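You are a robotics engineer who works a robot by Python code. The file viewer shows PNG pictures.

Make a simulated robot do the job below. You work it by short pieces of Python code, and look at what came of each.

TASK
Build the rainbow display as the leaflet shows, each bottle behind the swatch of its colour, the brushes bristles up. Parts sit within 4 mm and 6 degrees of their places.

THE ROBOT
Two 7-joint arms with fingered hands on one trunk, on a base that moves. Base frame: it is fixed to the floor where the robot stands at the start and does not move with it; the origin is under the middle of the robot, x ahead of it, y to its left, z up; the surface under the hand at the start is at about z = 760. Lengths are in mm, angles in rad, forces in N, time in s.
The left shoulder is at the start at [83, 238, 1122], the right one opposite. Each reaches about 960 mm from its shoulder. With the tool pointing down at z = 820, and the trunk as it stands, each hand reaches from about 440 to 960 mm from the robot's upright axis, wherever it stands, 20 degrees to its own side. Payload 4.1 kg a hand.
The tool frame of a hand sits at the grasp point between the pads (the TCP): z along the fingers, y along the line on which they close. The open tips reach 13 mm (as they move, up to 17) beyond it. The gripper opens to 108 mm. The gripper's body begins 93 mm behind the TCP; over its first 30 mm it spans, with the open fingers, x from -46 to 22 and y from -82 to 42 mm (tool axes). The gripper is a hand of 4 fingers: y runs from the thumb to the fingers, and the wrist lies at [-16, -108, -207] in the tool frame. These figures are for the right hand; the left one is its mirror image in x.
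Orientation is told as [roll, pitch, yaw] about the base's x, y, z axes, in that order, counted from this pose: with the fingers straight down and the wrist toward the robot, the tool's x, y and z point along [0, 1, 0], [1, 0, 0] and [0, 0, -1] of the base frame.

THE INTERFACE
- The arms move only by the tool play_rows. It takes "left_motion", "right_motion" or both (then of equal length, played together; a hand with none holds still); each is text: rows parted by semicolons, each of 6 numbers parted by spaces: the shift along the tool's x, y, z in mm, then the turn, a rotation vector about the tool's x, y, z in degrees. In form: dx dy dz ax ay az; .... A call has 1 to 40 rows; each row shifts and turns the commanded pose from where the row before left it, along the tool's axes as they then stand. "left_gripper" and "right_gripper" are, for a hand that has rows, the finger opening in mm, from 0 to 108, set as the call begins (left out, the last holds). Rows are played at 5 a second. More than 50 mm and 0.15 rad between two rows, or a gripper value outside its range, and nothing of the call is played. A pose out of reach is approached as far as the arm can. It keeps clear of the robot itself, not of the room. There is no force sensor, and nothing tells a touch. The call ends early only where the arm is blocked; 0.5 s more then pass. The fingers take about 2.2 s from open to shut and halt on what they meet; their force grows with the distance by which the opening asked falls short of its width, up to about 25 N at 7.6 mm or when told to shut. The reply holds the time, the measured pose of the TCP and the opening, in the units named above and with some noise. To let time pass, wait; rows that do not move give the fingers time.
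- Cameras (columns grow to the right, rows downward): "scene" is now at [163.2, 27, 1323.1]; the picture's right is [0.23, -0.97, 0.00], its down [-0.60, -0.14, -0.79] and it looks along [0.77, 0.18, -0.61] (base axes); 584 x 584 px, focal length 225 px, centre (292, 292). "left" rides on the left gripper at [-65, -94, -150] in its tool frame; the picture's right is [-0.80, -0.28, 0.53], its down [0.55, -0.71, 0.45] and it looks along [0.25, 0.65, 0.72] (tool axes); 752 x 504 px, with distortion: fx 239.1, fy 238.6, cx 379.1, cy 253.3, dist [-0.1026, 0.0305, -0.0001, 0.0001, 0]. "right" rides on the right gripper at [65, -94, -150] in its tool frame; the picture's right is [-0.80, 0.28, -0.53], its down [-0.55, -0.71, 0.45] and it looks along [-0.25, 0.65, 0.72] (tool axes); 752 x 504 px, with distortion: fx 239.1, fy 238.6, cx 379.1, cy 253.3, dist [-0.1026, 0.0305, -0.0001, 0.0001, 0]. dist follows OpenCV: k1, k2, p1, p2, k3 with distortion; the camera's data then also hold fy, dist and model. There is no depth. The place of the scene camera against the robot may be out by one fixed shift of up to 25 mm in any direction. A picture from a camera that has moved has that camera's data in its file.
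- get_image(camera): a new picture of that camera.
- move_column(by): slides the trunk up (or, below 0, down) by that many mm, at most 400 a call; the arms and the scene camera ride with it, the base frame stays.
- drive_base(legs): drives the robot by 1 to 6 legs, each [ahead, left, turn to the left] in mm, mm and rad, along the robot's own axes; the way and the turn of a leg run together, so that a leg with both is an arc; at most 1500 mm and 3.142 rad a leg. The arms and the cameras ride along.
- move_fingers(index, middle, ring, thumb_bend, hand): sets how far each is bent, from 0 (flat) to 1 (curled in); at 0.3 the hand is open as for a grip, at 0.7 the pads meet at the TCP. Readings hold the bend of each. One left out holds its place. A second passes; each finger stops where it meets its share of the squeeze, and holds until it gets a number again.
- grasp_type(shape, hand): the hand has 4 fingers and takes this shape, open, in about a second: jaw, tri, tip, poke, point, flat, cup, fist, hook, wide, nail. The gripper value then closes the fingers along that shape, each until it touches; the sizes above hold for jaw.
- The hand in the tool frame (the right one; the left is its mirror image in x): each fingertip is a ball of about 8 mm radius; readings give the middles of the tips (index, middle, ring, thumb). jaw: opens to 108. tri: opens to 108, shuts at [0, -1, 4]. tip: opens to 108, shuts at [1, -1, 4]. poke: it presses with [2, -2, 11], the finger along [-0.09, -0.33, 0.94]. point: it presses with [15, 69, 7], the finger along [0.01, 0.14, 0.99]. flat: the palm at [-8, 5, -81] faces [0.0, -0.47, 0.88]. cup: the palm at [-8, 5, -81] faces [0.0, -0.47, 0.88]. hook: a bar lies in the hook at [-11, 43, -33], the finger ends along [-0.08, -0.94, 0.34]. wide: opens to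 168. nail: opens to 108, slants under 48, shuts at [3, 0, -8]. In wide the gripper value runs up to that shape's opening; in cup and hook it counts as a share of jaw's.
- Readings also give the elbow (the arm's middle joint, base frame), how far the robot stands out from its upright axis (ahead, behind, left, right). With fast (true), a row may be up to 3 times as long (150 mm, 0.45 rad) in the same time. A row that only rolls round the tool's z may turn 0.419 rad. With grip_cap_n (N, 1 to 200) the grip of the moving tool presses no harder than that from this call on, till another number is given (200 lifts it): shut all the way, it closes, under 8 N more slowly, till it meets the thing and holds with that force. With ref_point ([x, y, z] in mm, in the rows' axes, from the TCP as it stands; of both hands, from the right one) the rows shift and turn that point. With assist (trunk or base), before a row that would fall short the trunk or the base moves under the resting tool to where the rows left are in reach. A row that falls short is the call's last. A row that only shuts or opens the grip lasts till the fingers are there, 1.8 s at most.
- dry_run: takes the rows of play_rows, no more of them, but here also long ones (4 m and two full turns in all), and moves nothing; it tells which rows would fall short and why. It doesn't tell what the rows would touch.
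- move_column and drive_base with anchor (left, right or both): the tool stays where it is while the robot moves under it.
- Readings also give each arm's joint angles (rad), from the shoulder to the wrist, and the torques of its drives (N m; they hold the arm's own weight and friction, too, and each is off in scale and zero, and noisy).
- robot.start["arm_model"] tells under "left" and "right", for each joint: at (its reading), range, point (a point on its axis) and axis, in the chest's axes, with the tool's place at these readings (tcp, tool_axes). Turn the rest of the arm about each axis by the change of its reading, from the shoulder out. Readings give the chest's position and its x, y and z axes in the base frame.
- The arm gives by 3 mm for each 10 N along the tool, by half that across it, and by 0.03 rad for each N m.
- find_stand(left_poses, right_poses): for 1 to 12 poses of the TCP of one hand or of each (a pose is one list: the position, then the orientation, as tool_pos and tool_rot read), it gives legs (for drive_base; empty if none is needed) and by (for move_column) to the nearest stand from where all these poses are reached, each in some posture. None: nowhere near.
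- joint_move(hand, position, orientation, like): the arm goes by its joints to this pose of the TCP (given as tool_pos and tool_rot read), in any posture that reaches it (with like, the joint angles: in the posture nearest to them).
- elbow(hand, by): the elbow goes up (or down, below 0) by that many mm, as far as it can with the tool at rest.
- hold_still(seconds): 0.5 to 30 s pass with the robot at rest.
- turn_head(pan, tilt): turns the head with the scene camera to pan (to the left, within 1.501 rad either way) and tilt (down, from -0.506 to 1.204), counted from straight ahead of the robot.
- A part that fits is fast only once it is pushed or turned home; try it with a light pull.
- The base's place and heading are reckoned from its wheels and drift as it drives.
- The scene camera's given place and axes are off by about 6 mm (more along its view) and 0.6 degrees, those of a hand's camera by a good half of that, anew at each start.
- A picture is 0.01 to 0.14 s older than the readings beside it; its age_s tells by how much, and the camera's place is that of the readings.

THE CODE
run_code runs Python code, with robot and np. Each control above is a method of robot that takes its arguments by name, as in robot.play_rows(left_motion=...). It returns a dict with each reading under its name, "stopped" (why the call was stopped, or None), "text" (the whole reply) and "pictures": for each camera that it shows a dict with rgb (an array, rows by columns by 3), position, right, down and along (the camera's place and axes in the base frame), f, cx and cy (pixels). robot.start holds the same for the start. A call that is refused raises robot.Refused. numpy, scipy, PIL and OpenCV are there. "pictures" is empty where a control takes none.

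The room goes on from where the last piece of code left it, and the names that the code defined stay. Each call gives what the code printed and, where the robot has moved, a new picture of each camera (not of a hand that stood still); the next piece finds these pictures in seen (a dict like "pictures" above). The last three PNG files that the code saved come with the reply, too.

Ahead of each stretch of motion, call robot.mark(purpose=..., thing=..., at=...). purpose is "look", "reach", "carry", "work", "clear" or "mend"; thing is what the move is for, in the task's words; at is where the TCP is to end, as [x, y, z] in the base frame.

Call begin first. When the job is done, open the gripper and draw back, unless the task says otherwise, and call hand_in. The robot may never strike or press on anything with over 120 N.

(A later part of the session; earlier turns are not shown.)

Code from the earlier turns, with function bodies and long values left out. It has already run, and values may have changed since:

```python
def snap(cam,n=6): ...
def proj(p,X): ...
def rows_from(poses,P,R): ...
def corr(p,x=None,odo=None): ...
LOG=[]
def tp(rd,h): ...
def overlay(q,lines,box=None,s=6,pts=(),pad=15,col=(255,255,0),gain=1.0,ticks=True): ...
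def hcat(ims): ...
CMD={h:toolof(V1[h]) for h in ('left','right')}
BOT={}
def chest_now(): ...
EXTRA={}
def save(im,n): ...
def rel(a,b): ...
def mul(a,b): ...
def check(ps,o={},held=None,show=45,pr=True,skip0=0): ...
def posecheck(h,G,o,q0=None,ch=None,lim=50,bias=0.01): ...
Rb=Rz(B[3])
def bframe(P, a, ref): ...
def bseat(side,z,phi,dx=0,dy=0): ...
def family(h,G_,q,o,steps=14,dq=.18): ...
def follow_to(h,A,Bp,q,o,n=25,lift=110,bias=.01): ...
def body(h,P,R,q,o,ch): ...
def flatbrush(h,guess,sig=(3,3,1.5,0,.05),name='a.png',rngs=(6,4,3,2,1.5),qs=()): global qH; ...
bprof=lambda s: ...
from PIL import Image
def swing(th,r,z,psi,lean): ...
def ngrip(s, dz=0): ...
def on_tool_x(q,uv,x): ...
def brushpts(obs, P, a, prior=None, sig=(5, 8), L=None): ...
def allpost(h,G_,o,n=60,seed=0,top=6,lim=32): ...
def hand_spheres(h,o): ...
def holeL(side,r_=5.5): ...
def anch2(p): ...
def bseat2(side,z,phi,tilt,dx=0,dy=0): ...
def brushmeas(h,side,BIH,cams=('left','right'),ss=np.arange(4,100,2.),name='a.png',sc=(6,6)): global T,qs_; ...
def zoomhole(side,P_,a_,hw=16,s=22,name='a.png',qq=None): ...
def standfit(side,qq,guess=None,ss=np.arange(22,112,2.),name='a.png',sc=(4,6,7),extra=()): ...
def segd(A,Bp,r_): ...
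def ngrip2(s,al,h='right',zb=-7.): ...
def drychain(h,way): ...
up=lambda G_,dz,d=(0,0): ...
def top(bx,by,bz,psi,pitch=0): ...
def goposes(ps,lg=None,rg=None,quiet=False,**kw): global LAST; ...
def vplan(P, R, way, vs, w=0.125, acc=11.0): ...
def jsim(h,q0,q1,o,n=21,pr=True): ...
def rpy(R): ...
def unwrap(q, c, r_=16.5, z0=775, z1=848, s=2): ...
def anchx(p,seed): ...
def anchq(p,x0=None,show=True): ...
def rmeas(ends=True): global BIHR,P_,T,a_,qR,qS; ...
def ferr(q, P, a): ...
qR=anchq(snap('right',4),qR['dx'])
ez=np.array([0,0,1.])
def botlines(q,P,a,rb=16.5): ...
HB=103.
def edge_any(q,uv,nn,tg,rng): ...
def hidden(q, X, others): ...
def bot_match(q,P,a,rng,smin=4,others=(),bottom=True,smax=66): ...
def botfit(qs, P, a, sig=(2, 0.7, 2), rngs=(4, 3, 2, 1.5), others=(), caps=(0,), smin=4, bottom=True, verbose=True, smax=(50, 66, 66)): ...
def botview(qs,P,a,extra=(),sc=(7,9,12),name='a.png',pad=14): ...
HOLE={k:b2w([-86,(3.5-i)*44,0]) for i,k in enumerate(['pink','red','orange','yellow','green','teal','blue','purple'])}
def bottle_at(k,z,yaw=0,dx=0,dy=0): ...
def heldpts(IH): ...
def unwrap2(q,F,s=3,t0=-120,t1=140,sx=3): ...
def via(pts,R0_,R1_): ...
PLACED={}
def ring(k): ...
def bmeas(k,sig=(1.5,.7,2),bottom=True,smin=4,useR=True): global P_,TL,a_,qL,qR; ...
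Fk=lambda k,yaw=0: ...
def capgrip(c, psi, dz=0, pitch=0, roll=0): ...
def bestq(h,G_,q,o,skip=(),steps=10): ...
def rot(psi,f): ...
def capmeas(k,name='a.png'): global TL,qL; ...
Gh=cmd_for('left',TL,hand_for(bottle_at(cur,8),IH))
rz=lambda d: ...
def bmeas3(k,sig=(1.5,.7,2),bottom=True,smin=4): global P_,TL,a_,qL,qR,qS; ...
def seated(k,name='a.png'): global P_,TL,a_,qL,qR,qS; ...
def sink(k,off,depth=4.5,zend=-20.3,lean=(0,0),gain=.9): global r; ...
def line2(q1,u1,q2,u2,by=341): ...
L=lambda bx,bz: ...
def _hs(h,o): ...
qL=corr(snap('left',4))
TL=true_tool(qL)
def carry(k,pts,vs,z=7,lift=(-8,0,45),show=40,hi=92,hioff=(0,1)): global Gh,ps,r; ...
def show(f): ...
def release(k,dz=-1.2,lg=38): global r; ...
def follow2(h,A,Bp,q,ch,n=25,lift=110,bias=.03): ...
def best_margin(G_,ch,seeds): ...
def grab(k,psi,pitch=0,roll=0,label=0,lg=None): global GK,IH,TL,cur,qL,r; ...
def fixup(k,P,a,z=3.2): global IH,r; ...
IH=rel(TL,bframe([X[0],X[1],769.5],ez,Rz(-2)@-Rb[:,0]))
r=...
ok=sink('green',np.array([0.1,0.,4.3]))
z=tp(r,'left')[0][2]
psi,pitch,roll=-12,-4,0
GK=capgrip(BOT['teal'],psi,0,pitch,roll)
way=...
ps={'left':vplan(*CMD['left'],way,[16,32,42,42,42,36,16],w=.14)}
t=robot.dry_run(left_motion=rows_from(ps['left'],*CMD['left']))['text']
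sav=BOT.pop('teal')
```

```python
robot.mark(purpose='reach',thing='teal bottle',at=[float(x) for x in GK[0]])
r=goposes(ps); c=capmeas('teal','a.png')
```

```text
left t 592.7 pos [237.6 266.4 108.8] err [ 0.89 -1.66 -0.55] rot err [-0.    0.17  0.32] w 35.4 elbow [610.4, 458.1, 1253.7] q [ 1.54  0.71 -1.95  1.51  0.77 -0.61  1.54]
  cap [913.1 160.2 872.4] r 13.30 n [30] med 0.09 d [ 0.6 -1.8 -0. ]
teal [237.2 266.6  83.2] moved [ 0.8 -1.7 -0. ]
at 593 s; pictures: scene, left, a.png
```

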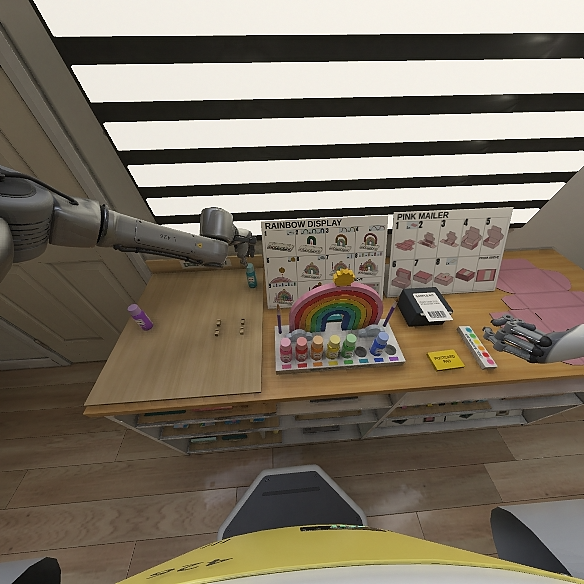

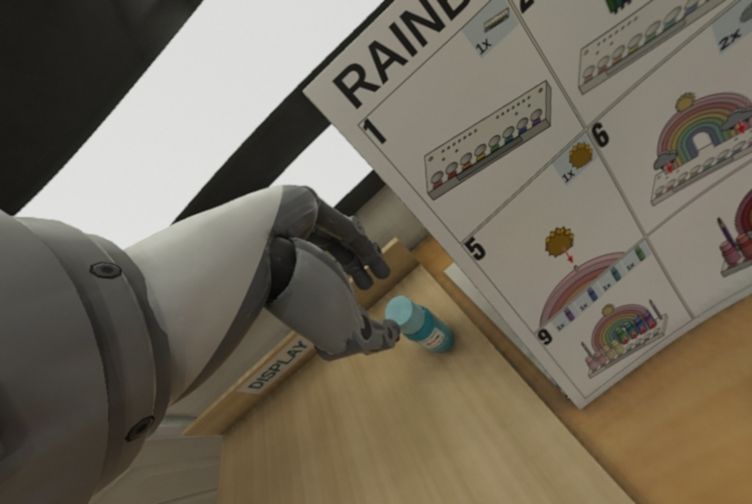

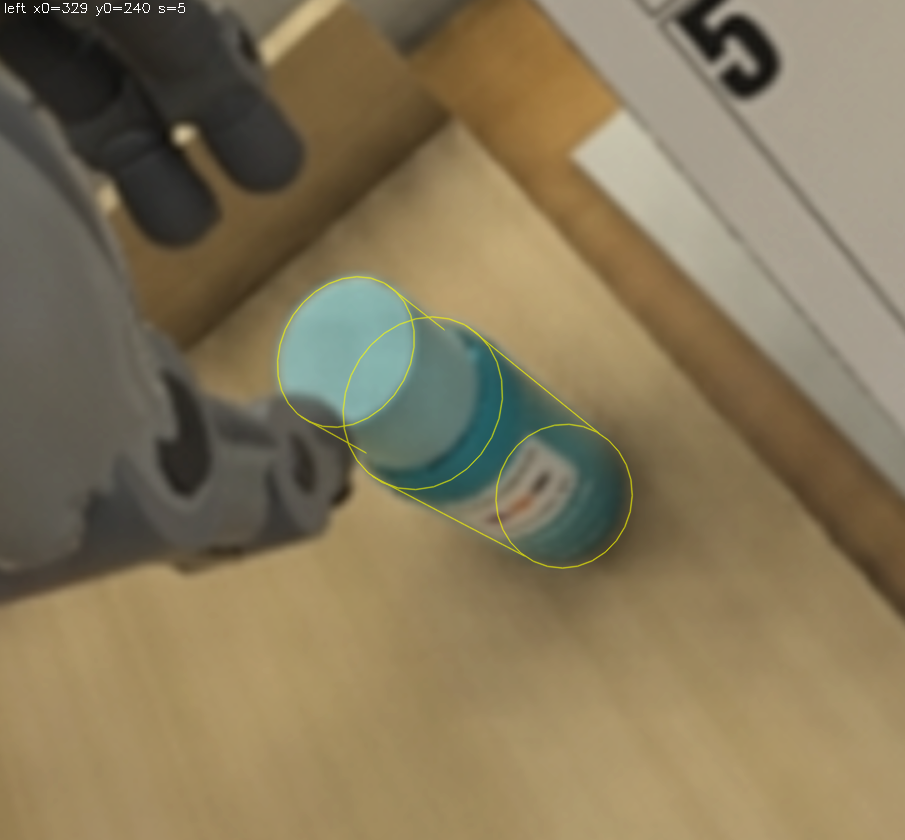

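```python
IHg=(IH[0].copy(),IH[1].copy()); print(IHg[0].round(1),IHg[1].round(3).tolist())
grab('teal',psi,pitch,roll,-1)
print(IH[0].round(1),IH[1].round(3).tolist())
```

```text
[ 4.3 -6.1 94.3] [[-0.142, -0.989, -0.03], [-0.988, 0.14, 0.057], [-0.052, 0.037, -0.998]]
  cap [913.1 160.2 872.4] r 13.30 n [30] med 0.09 d [ 0.6 -1.8 -0. ]
teal [237.2 266.6  83.2] moved [ 0.8 -1.7 -0. ]
cap in hand [ 0.6 -0.1  3.3]
[[-9.0, 16.3, 4.0], [8.5, 16.9, 4.2], [26.9, -6.0, -69.4], [0.2, -20.2, 2.9]] z 863.8 [612.4, 453.6, 1226.0] [ 1.47  0.68 -1.95  1.45  0.67 -0.58  1.59]
  n [64] med 0.16 bottom [236.7 267.9 -19.8] axis [0.004, -0.005, 1.0] dr -0.01 d [-0.2 -0.6  0. ]
[ 1.  -7.7 94.8] [[-0.196, -0.981, -0.001], [-0.978, 0.195, 0.078], [-0.077, 0.016, -0.997]]
at 596 s; pictures: scene, left, b.png, a.png
```

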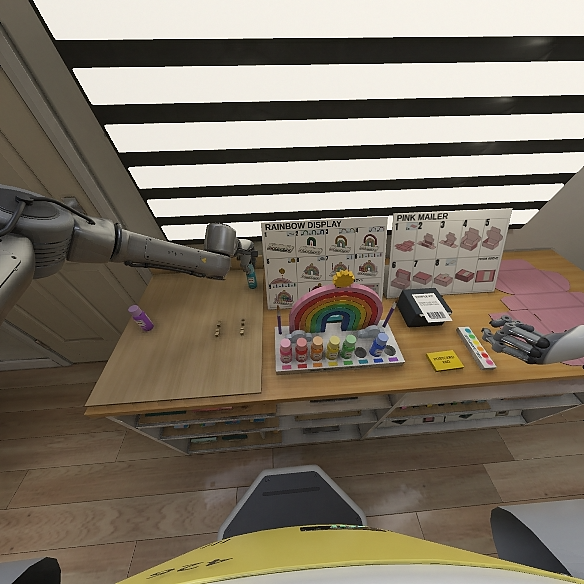

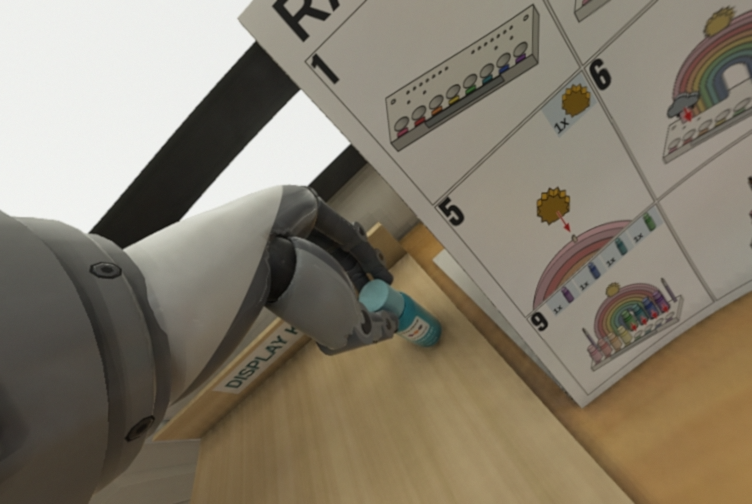

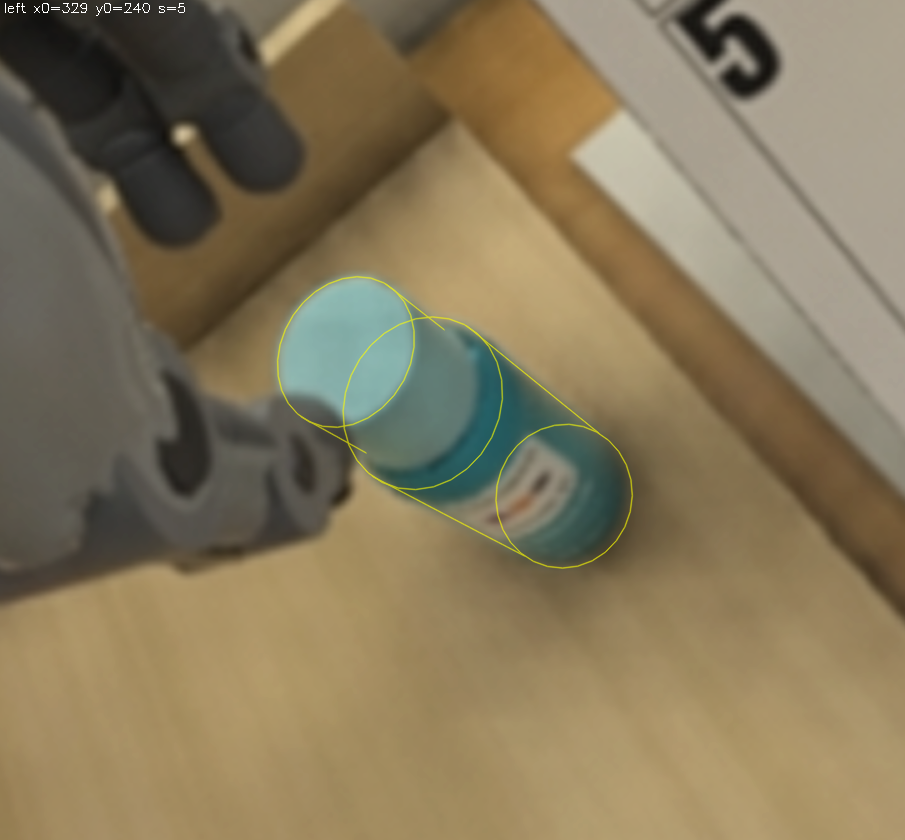

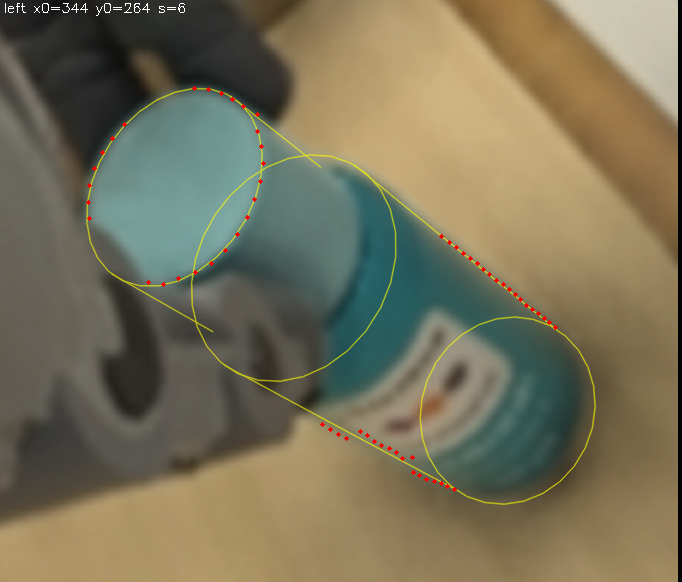

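```python
ax=np.array([-.02,.063,-.998]); ax/=np.linalg.norm(ax); IH=bframe(np.array([3.,-6.6,94.6]),ax,IH[1][:,0]); BIAS=np.array([-2.2,1.1,0])
b,ok=carry('teal',[(90,272,185,.2),(-33,207,212,.55),(-80,105,212,.85),(-89,-20,207,1)],[24,38,38,36,32,18,24,12],z=6,lift=(-8,2,45),hi=92,hioff=(-1,0),show=40)
if ok and b['held-brushL'][0]>22 and b['left-sun'][0]>20 and b['left-leaflet'][0]>20 and min(b['held-green'][0],b['held-blue'][0])>=8:
    robot.mark(purpose='carry',thing='teal bottle',at=[float(x) for x in Gh[0]+[0,0,-27]])
    r=goposes(ps); qL['dx']=None; bmeas3('teal')
```

```text
27 clear: {'left-blue': (19, 26, 0), 'left-green': (24, 26, 5), 'left-leaflet': (28, 1, 2), 'left-rainbow': (27, 26, 7), 'left-sun': (24, 16, 7), 'held-yellow': (30, 17, 6), 'held-red': (34, 14, 6), 'held-orange': (33, 15, 5), 'held-pink': (35, 12, 0), 'held-blue': (13, 26, 2), 'held-green': (10, 26, 22), 'held-table': (24, 26, 5), 'held-base': (5, 26, 5), 'held-cloudR': (35, 26, 12), 'held-brushL': (28, 10, 11)} {'left': (0.04, 'j', 4, 'row', 11)} {'left': [1.61, 0.06, -1.8, 1.89, 0.7, -1.43, 2.21]}
every row is in reach
left t 602.2 pos [-89.  -68.5 100.9] err [-0.16 -3.06  1.18] rot err [-0.11 -0.05  0.2 ] w 19.5 elbow [580.6, 202.8, 1238.4] q [ 1.7   0.05 -1.84  1.9   0.75 -1.38  2.27]
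left ['s1', 's2', 's6', 'b7', 's7'] rms 0.06 shift [ 0.4 -0.3  0.3] [ 0.6 -1.  -2.9]
  carried [-2.1 -1.   5.2]
  n [75, 32] med 0.33 bottom [-90.4 -67.4   5.1] axis [0.024, 0.007, 1.0] dr -0.10 d [ 0.2 -0.1 -0.1]
  off [-4.4 -1.4  5.1]
at 602 s; pictures: scene, left, a.png
```

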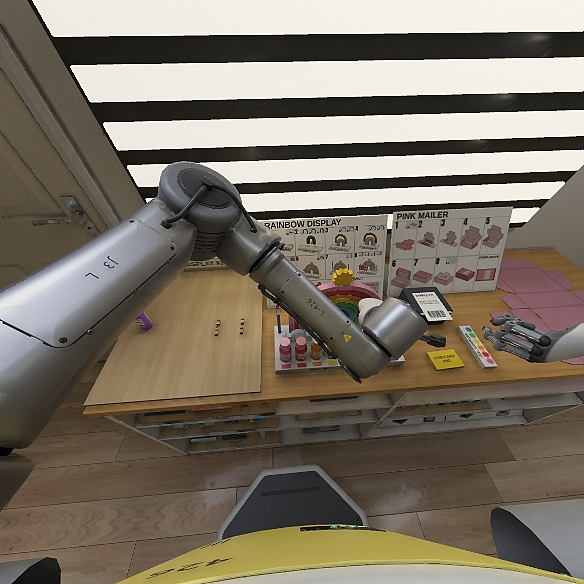

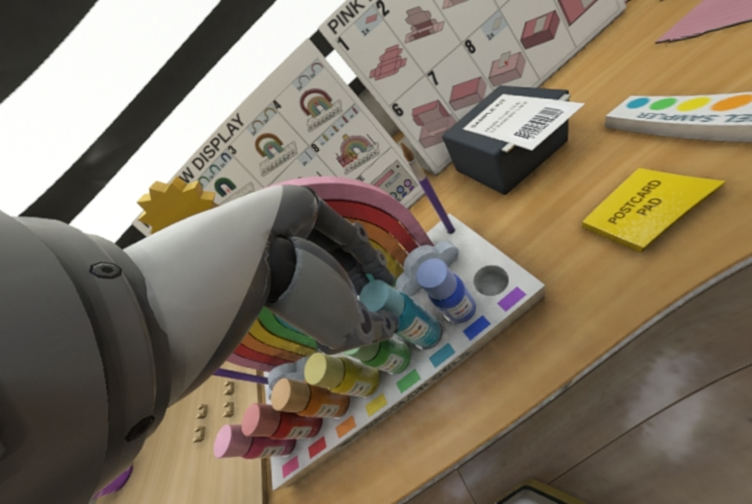

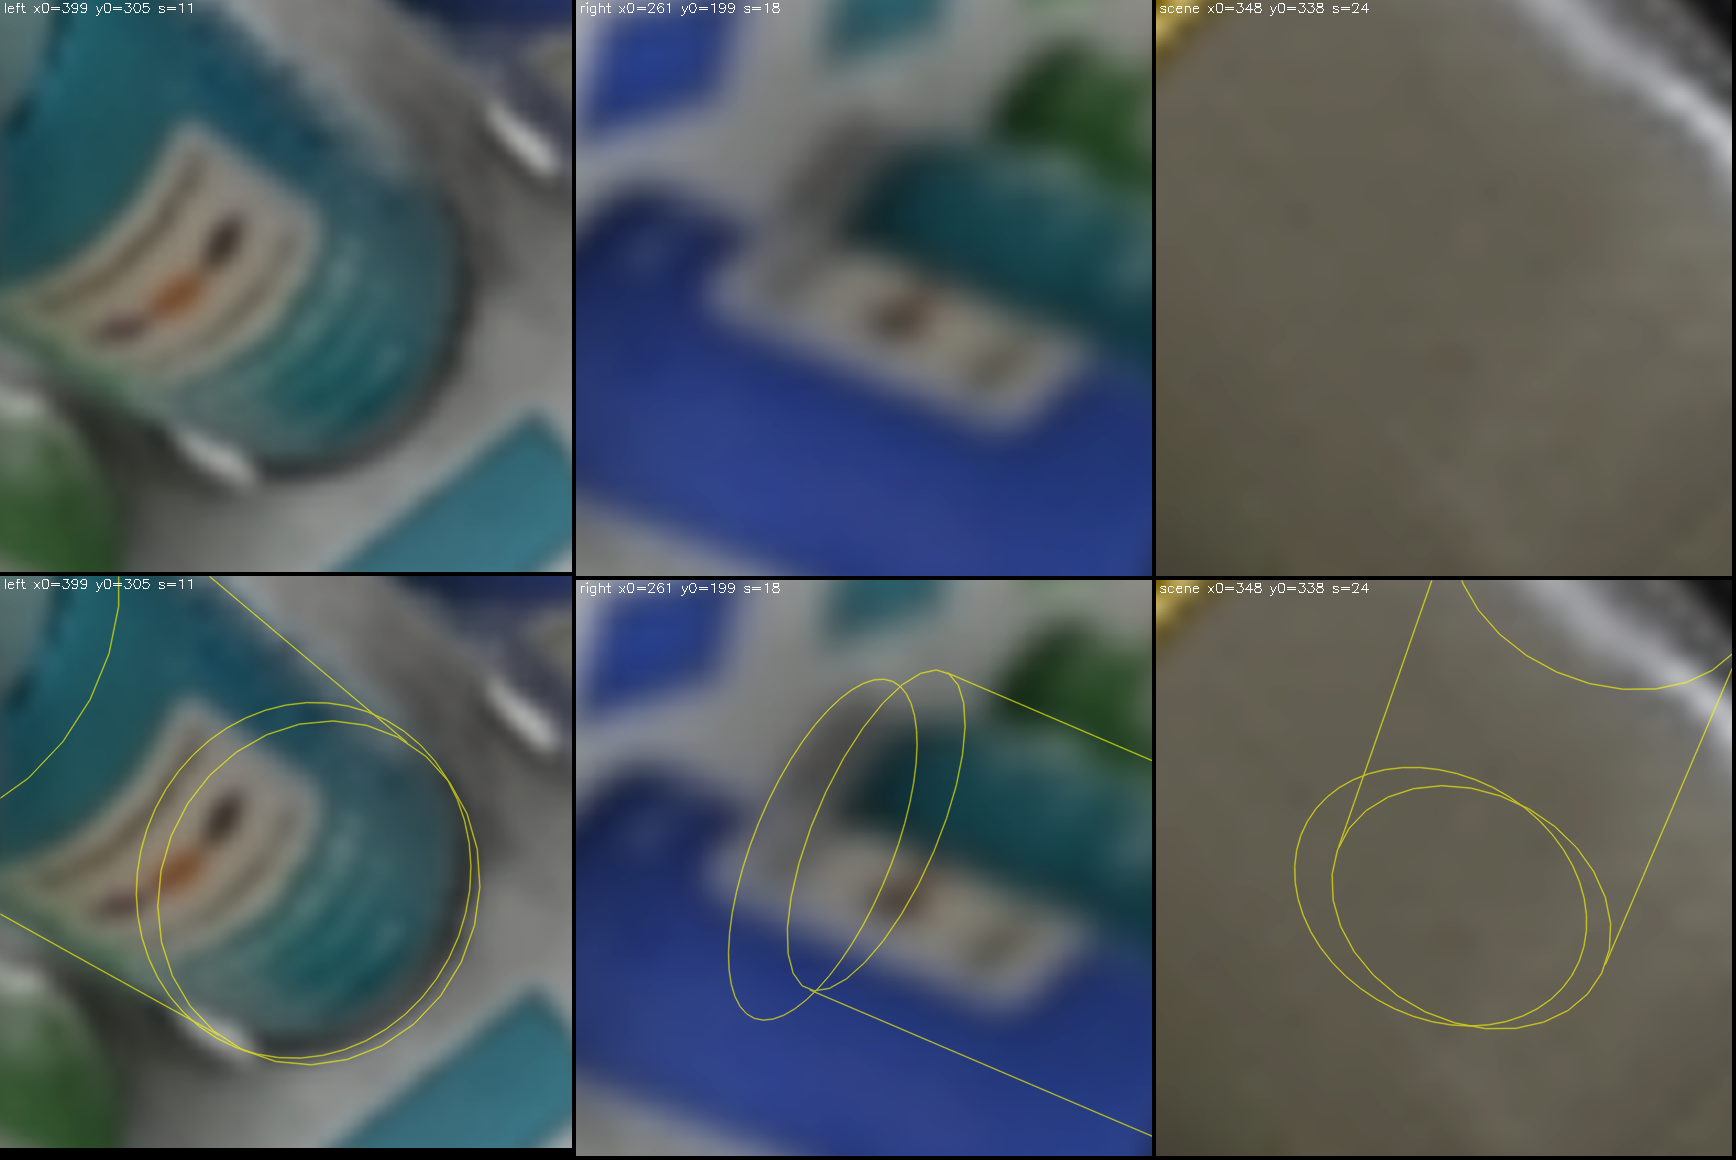

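```python
F=mul(TL,IH)
P_,a_=botfit([qL,qR],F[0],F[1][:,2],sig=(1.2,.3,1.),others=list(PLACED.values()),bottom=False,smin=12); print('  off',(Rb.T@(P_-HOLE['teal'])).round(1)); botview([qL,qR],P_,a_,sc=(9,9))
ims=[]
for q,hw,s in ((qL,26,13),(qR,18,18)):
    c=proj(q,HOLE['teal']+[0,0,4]).round().astype(int); box=(c[0]-hw,c[1]-hw,c[0]+hw,c[1]+hw)
    ims.append(overlay(q,botlines(q,P_,a_)+ring('teal'),box=box,s=s,gain=1.6))
save(hcat(ims),'b.png')
```

```text
n [52, 22] med 0.22 bottom [-88.3 -66.5   5.2] axis [0.0, -0.004, 1.0] dr -0.04 d [ 0.3  0.  -0. ]
  off [-2.3 -0.5  5.2]
at 602 s; pictures: a.png, b.png
```

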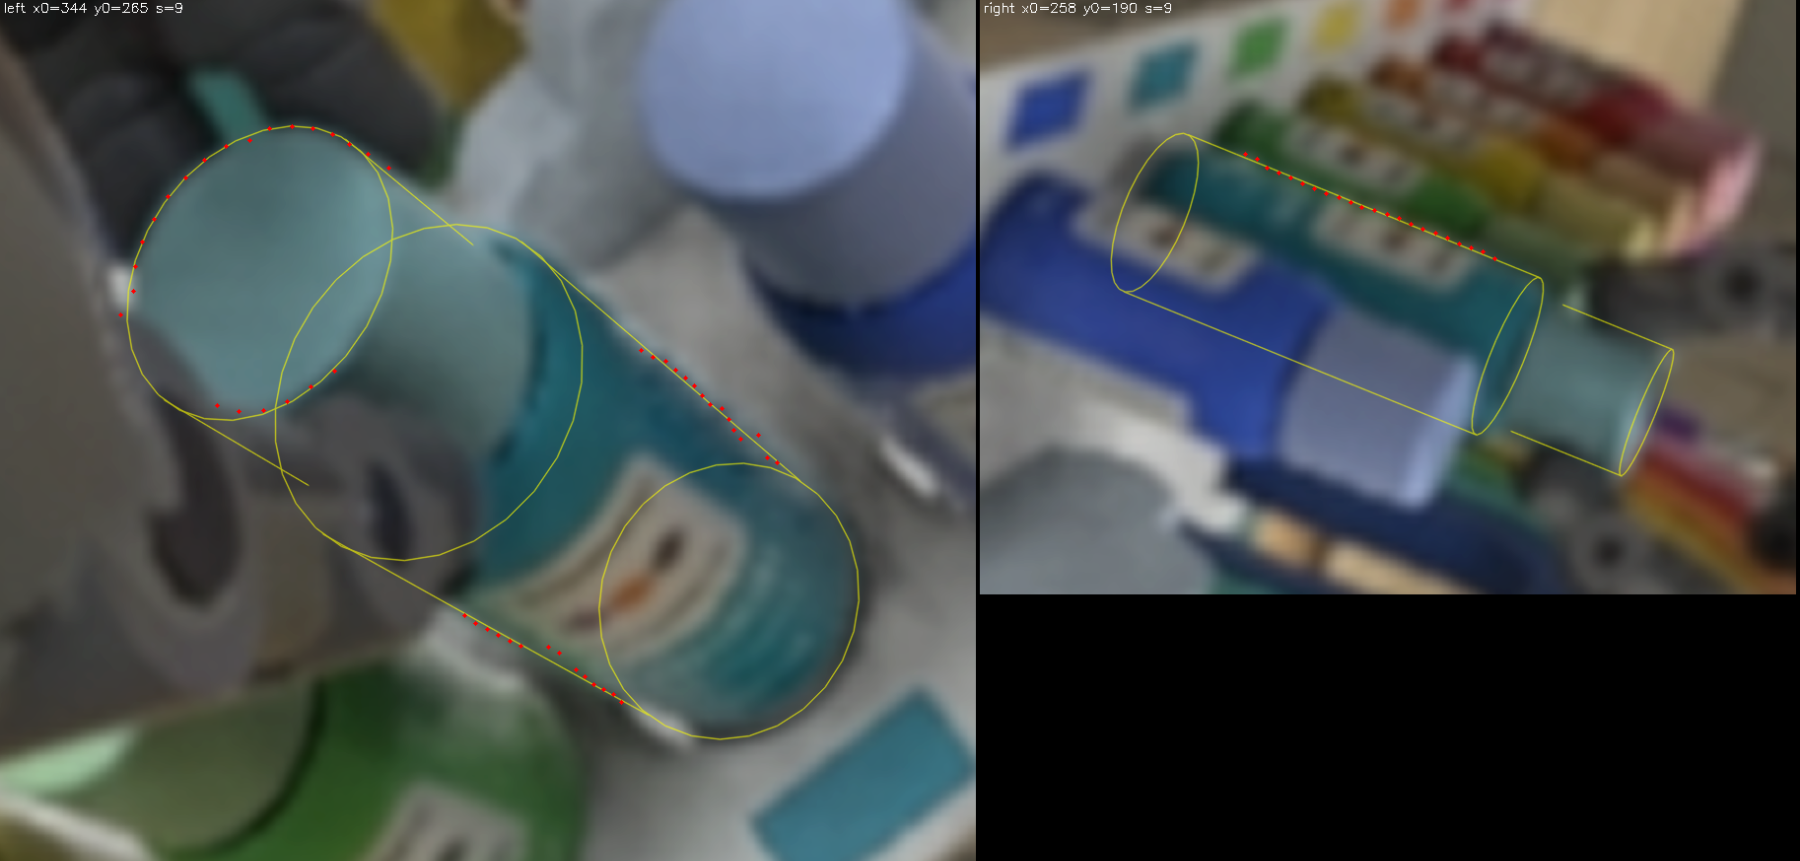

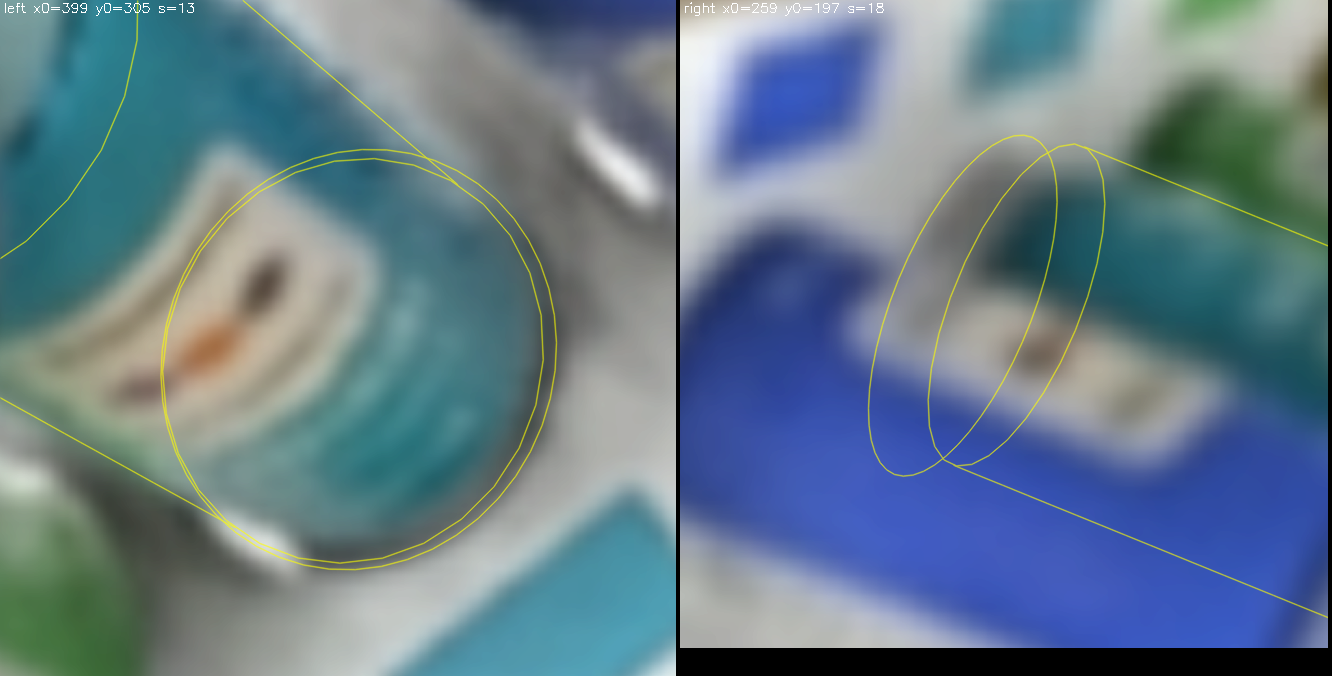

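```python
ok=sink('teal',np.array([-1.9,-.6,5.4]),gain=1.0); z=tp(r,'left')[0][2]; print(ok,z)
```

```text
first: asked -9.9 dz -10.2 dtorque [ 0.5 -0.9 -0.4  0.3  0.1  0.  -0.1] tips [[0.0, 0.0, 0.0], [0.0, 0.0, 0.0], [0.0, 0.0, 0.0]]
down: dz -26.3 z 863.8 dtorque [-0.3 -1.5 -0.1  0.2  0.1  0.  -0.1] tips [[0.0, 0.0, 0.0], [0.0, 0.0, 0.0], [0.5, -2.2, 1.3]]
True 863.8
at 605 s; pictures: scene, left
```

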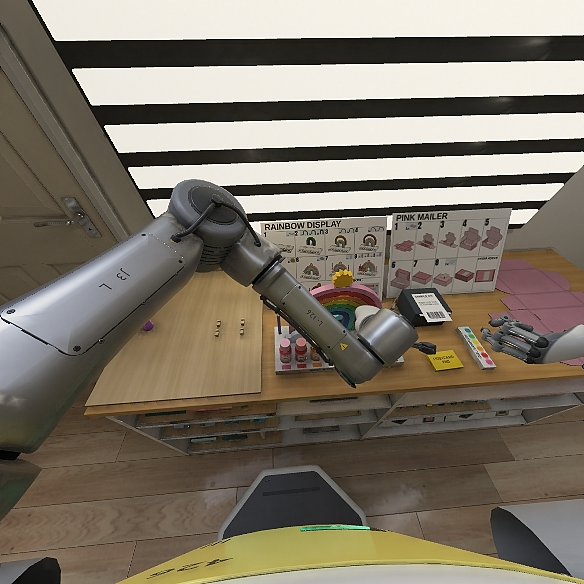

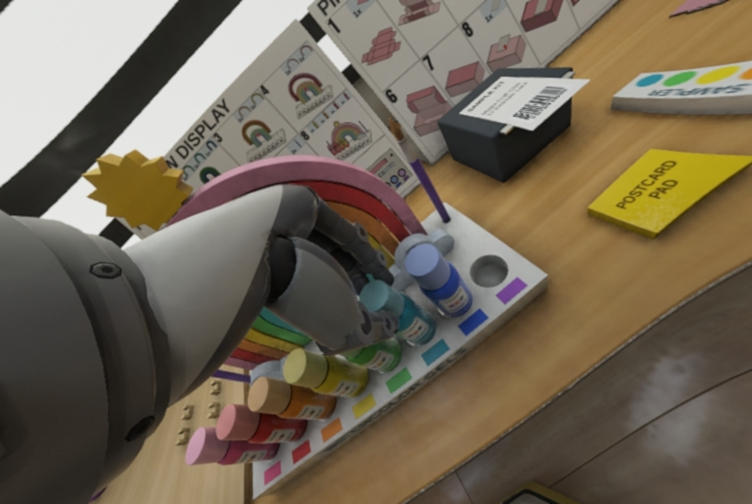

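```python
release('teal',-0.8,33); print(tp(r,'left')[0][2]); seated('teal')
ch=chest_now(); q0=np.array(r['left_joint angles']); sav=BOT.pop('purple')
for psi,pitch,roll in ((-25,-4,0),(-32,-4,0),(-38,-4,0),(-32,2,0),(-32,0,-6),(-32,0,6)):
    Gk=capgrip(sav,psi,0,pitch,roll); Gp_=capgrip(HOLE['purple']+[0,0,82.5],psi+13,0,pitch,roll); print(psi,pitch,roll)
    q1=follow_to('left',up(CMD['left'],100),Gk,q0,37,lift=60,bias=.03)
    q2=follow_to('left',up(CMD['left'],100),Gp_,q0,34,lift=10,bias=.03)
    X,r_=body('left',*Gp_,q2,34,ch); Y,rr=body('right',*CMD['right'],np.array(r['right_joint angles']),21,ch); D=np.linalg.norm(X[:,None]-Y[None],axis=2)-r_[:,None]-rr[None]; print('   hands',D.min().round(),np.unravel_index(D.argmin(),D.shape))
BOT['purple']=sav
```

```text
862.8
cap in hand [ 0.9 -1.6  3.1]
-25 -4 0
  q [ 1.23  1.46 -1.95  1.76  0.66 -0.05  0.97] margin 0.11 j6min 0.05 ep 0.0 elbow [ 435.  691. 1270.] {}
  q [ 1.54 -0.17 -1.74  1.52  0.71 -1.4   2.04] margin 0.23 j6min 1.40 ep 0.0 elbow [ 538.  142. 1168.] {'blue': (22, 15), 'rainbow': (28, 7), 'cloudtopR': (29, 5), 'brushR': (25, 7)}
   hands 56.0 (24, 2)
-32 -4 0
  q [ 1.41  1.42 -2.21  1.72  0.8   0.1   0.81] margin 0.11 j6min 0.02 ep 0.0 elbow [ 455.  675. 1293.] {}
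  q [ 1.52 -0.13 -1.74  1.56  0.66 -1.33  1.95] margin 0.27 j6min 1.33 ep 0.0 elbow [ 546.  155. 1165.] {'blue': (19, 15), 'cloudtopR': (31, 5), 'brushR': (24, 7)}
   hands 71.0 (24, 2)
-38 -4 0
  q [ 1.54  1.35 -2.42  1.67  0.84  0.26  0.76] margin 0.12 j6min 0.02 ep 0.0 elbow [ 476.  655. 1310.] {}
  q [ 1.51 -0.1  -1.74  1.58  0.62 -1.27  1.87] margin 0.30 j6min 1.27 ep 0.0 elbow [ 553.  166. 1163.] {'blue': (17, 15), 'brushR': (25, 7)}
   hands 85.0 (24, 2)
-32 2 0
  q [ 1.49  1.38 -2.11  1.75  1.8  -0.19 -0.11] margin 0.13 j6min 0.19 ep 0.0 elbow [ 472.  659. 1307.] {}
  q [ 1.55 -0.13 -1.71  1.52  0.79 -1.28  1.88] margin 0.27 j6min 1.28 ep 0.0 elbow [ 547.  153. 1175.] {'blue': (19, 15), 'rainbow': (29, 7), 'cloudtopR': (29, 5), 'brushR': (20, 7)}
   hands 68.0 (24, 2)
-32 0 -6
  q [ 1.23  1.41 -1.71  1.65  2.08 -0.38 -0.41] margin 0.13 j6min 0.07 ep 0.0 elbow [ 454.  679. 1268.] {}
  q [ 1.47 -0.08 -1.69  1.58  0.66 -1.26  1.93] margin 0.33 j6min 1.26 ep 0.0 elbow [ 557.  178. 1153.] {'blue': (19, 15), 'rainbow': (26, 7), 'cloudtopR': (29, 5), 'brushR': (21, 7)}
   hands 86.0 (24, 2)
-32 0 6
  q [ 1.33  1.44 -2.03  1.8   0.88 -0.14  0.65] margin 0.12 j6min 0.14 ep 0.0 elbow [ 448.  681. 1284.] {}
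  q [ 1.6  -0.19 -1.75  1.48  0.84 -1.34  1.86] margin 0.21 j6min 1.34 ep 0.0 elbow [ 533.  131. 1186.] {'blue': (19, 15), 'cloudtopR': (30, 5), 'brushR': (23, 7)}
   hands 52.0 (24, 2)
at 607 s; pictures: scene, left, a.png
```

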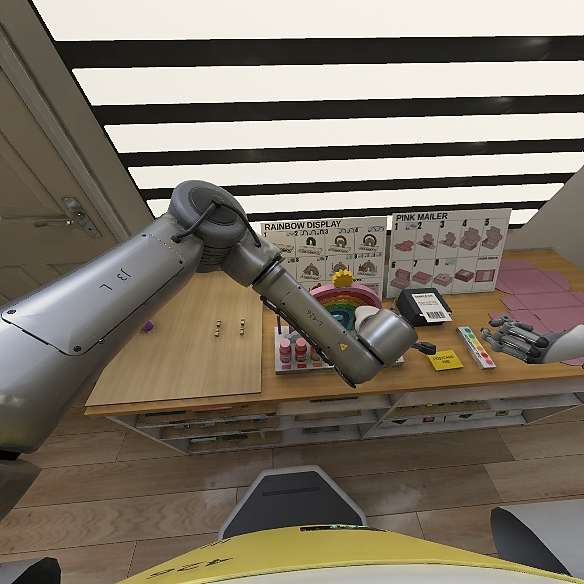

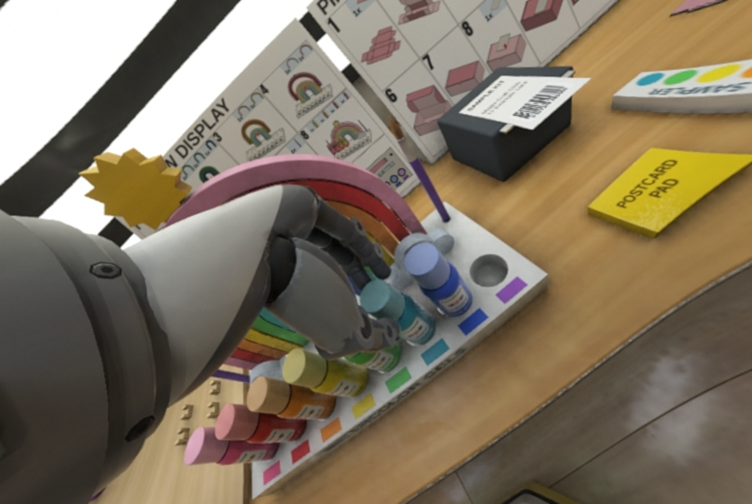

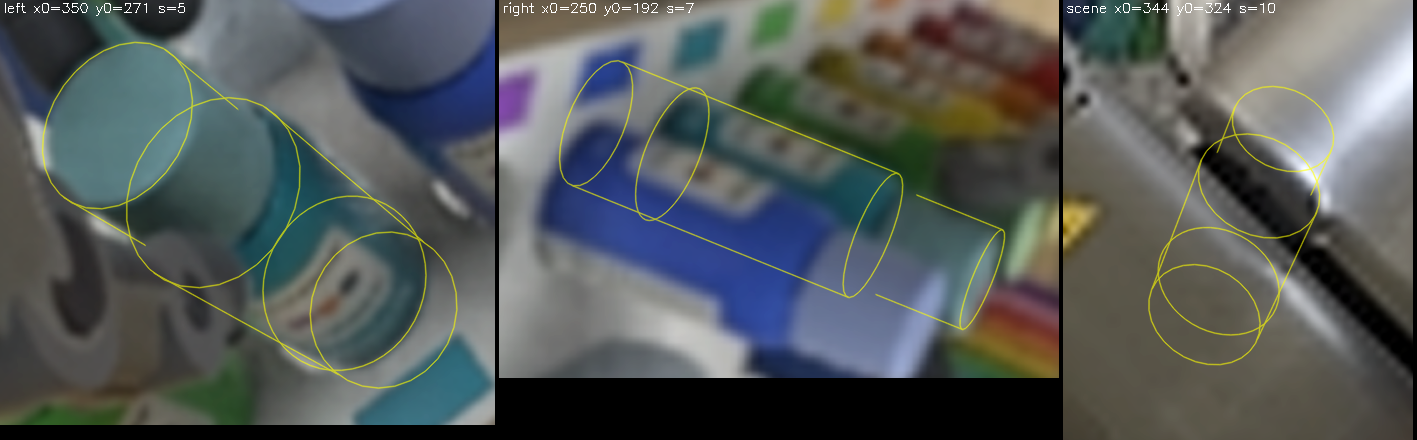

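```python
print(list(EXTRA))
qS=corr(snap('scene',6))
im=Image.fromarray(qS['rgb']).crop((0,150,200,450)).resize((800,1200),Image.BICUBIC); im=np.clip(np.array(im)*1.5,0,255).astype(np.uint8); save(im,'a.png')
def hitz(q,u,v,z):
    d=q['along']+q['right']*(u-q['cx'])/q['f']+q['down']*(v-q['cy'])/q['f']; return q['position']+d*(z-q['position'][2])/d[2]
print([ (np.array(x['left_elbow']).round().tolist()) for x in sorted([l for l in LOG if 'left_elbow' in l],key=lambda l:-l['left_elbow'][1])[:5]])
```

```text
['rail', 'sun', 'cloudR', 'cloudL', 'pad', 'palette', 'cloudtopL', 'cloudtopR', 'brushL', 'brushR', 'wall']
[[357.0, 697.0, 959.0], [367.0, 692.0, 957.0], [343.0, 687.0, 929.0], [346.0, 686.0, 927.0], [441.0, 675.0, 1118.0]]
at 607 s; pictures: a.png
```

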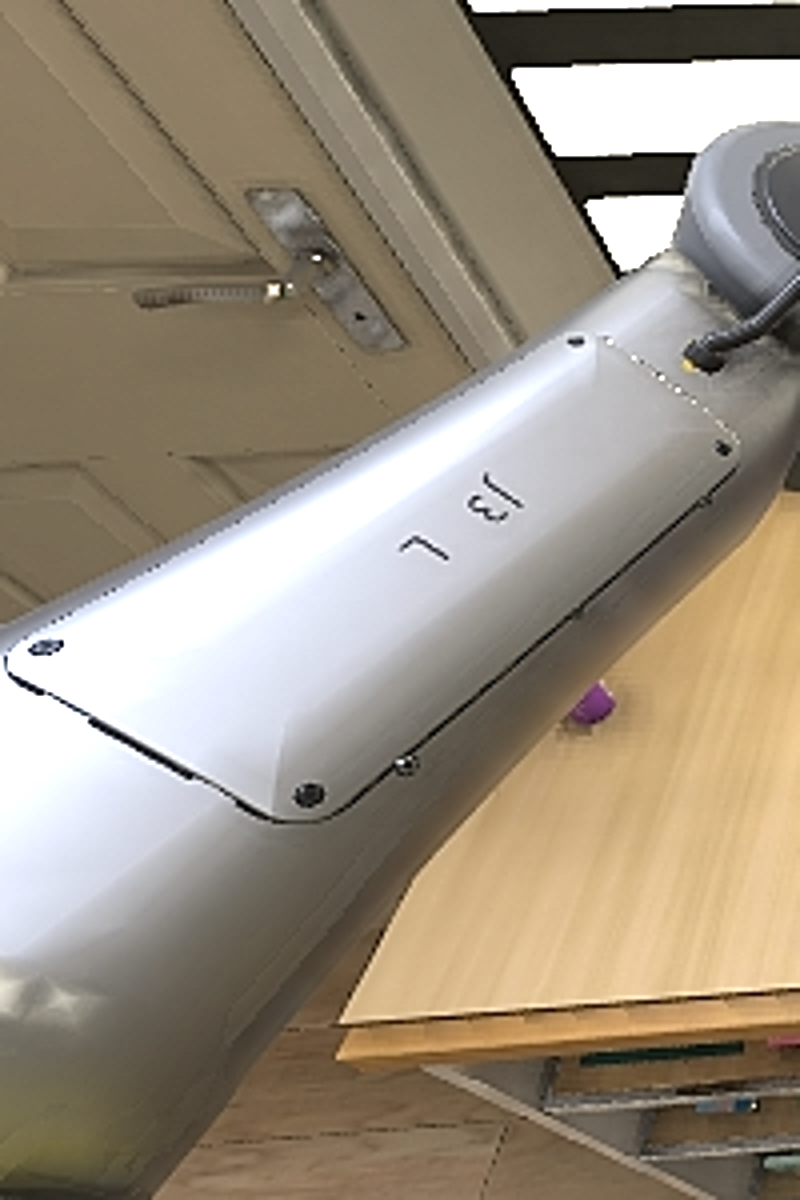

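```python
psi,pitch,roll=-24,-3,0
GK=capgrip(BOT['purple'],psi,0,pitch,roll)
way=[up(CMD['left'],38,(-1,0))]+via([(-90,0,146,.1),(-78,120,172,.3),(-8,238,184,.5),(55,400,168,.7),(68,540,148,.92)],CMD['left'][1],GK[1])+[up(GK,58,(0,-6)),up(GK,34)]
ps={'left':vplan(*CMD['left'],way,[16,32,42,42,42,42,34,16],w=.14)}
b,mm=check(ps,{'left':34},show=50,skip0=3); t=robot.dry_run(left_motion=rows_from(ps['left'],*CMD['left']))['text']; print(t[:22])
if t.startswith('every') and min(v[0] for kk,v in b.items() if 'purple' not in kk)>=20:
    robot.mark(purpose='reach',thing='purple bottle',at=[float(x) for x in GK[0]])
    r=goposes(ps); c=capmeas('purple','a.png')
    F=bframe(np.array([c[0],c[1],c[2]-HB]),ez,-Rb[:,0]); save(unwrap2(qL,F,t0=-80,t1=100,sx=5,s=5),'b.png')
```

```text
25 clear: {'left-green': (37, 3, 15), 'left-teal': (37, 3, 0), 'left-purple': (17, 24, 15), 'left-rainbow': (22, 6, 7), 'left-sun': (25, 5, 7), 'left-brushL': (34, 10, 0)} {'left': (0.09, 'j', 4, 'row', 9)} {'left': [1.46, 1.48, -2.18, 1.8, 0.7, -0.05, 1.02]}
every row is in reach

left t 612.3 pos [ 69.1 605.1 109.3] err [-0.84 -2.67 -0.12] rot err [-0.15 -0.02  0.45] w 33.0 elbow [434.9, 690.3, 1306.0] q [ 1.46  1.49 -2.18  1.81  0.48 -0.04  1.23]
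  cap [785.5 520.3 872.4] r 13.30 n [14] med 0.26 d [-0.6  1.3 -0.1]
purple [ 68.7 609.5  83.2] moved [-0.8  1.2 -0.1]
at 612 s; pictures: scene, left, a.png, b.png
```

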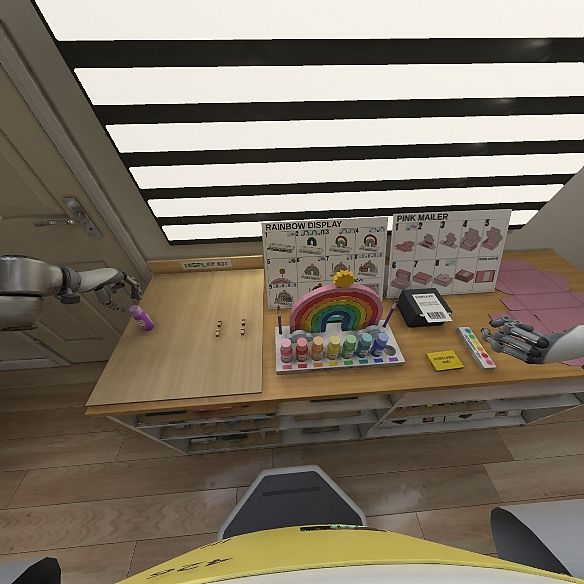

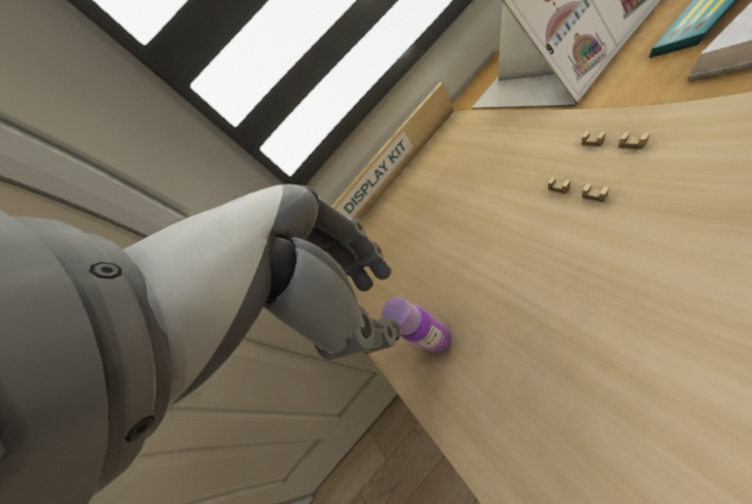

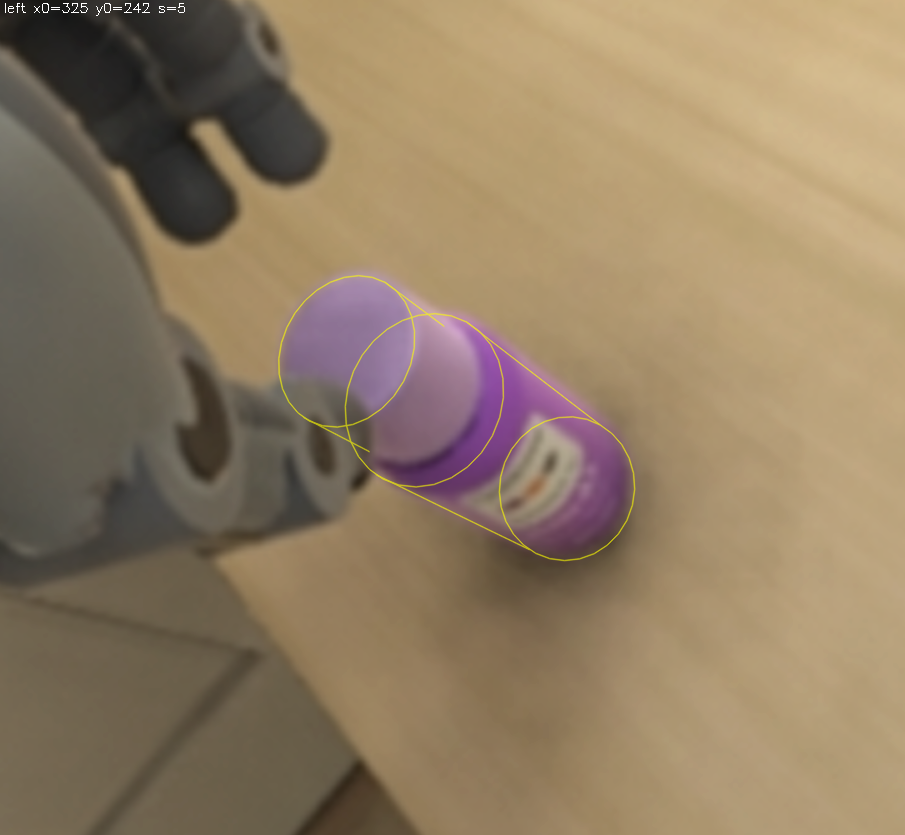

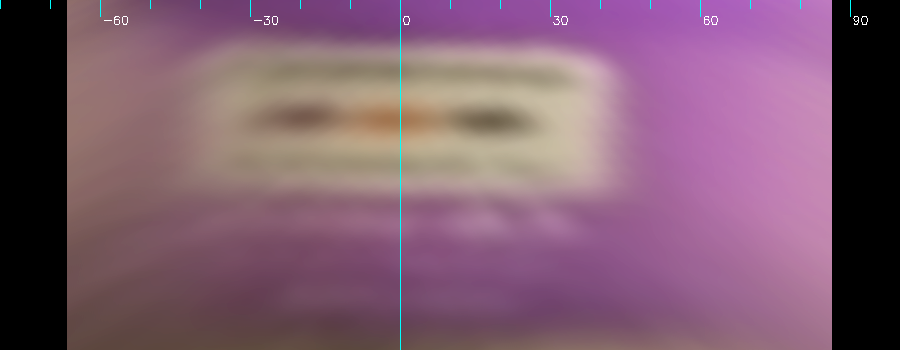

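```python
IHt=rel(TL,bframe(P_,a_,-Rb[:,0]))
grab('purple',psi,pitch,roll,-1,lg=38); print(IH[0].round(1),IH[1].round(3).tolist())
```

```text
cap [785.6 520.4 872.4] r 13.30 n [16] med 0.30 d [-0.6  1.4 -0.1]
purple [ 68.8 609.7  83.2] moved [-0.7  1.4 -0.1]
cap in hand [ 0.7 -0.9  3.2]
[[-11.4, 15.8, 3.5], [8.2, 15.5, 4.3], [27.1, -6.4, -67.4], [0.8, -20.3, 2.6]] z 864.8 [439.8, 695.4, 1274.0] [ 1.27  1.47 -2.02  1.75  0.45 -0.04  1.21]
  n [54] med 0.20 bottom [ 66.3 608.9 -20. ] axis [0.005, -0.009, 1.0] dr 0.34 d [ 2.4  1.5 -0.2]
[-1.5 -7.6 94.5] [[-0.39, -0.921, -0.008], [-0.919, 0.389, 0.063], [-0.055, 0.032, -0.998]]
at 616 s; pictures: scene, left, b.png, a.png
```

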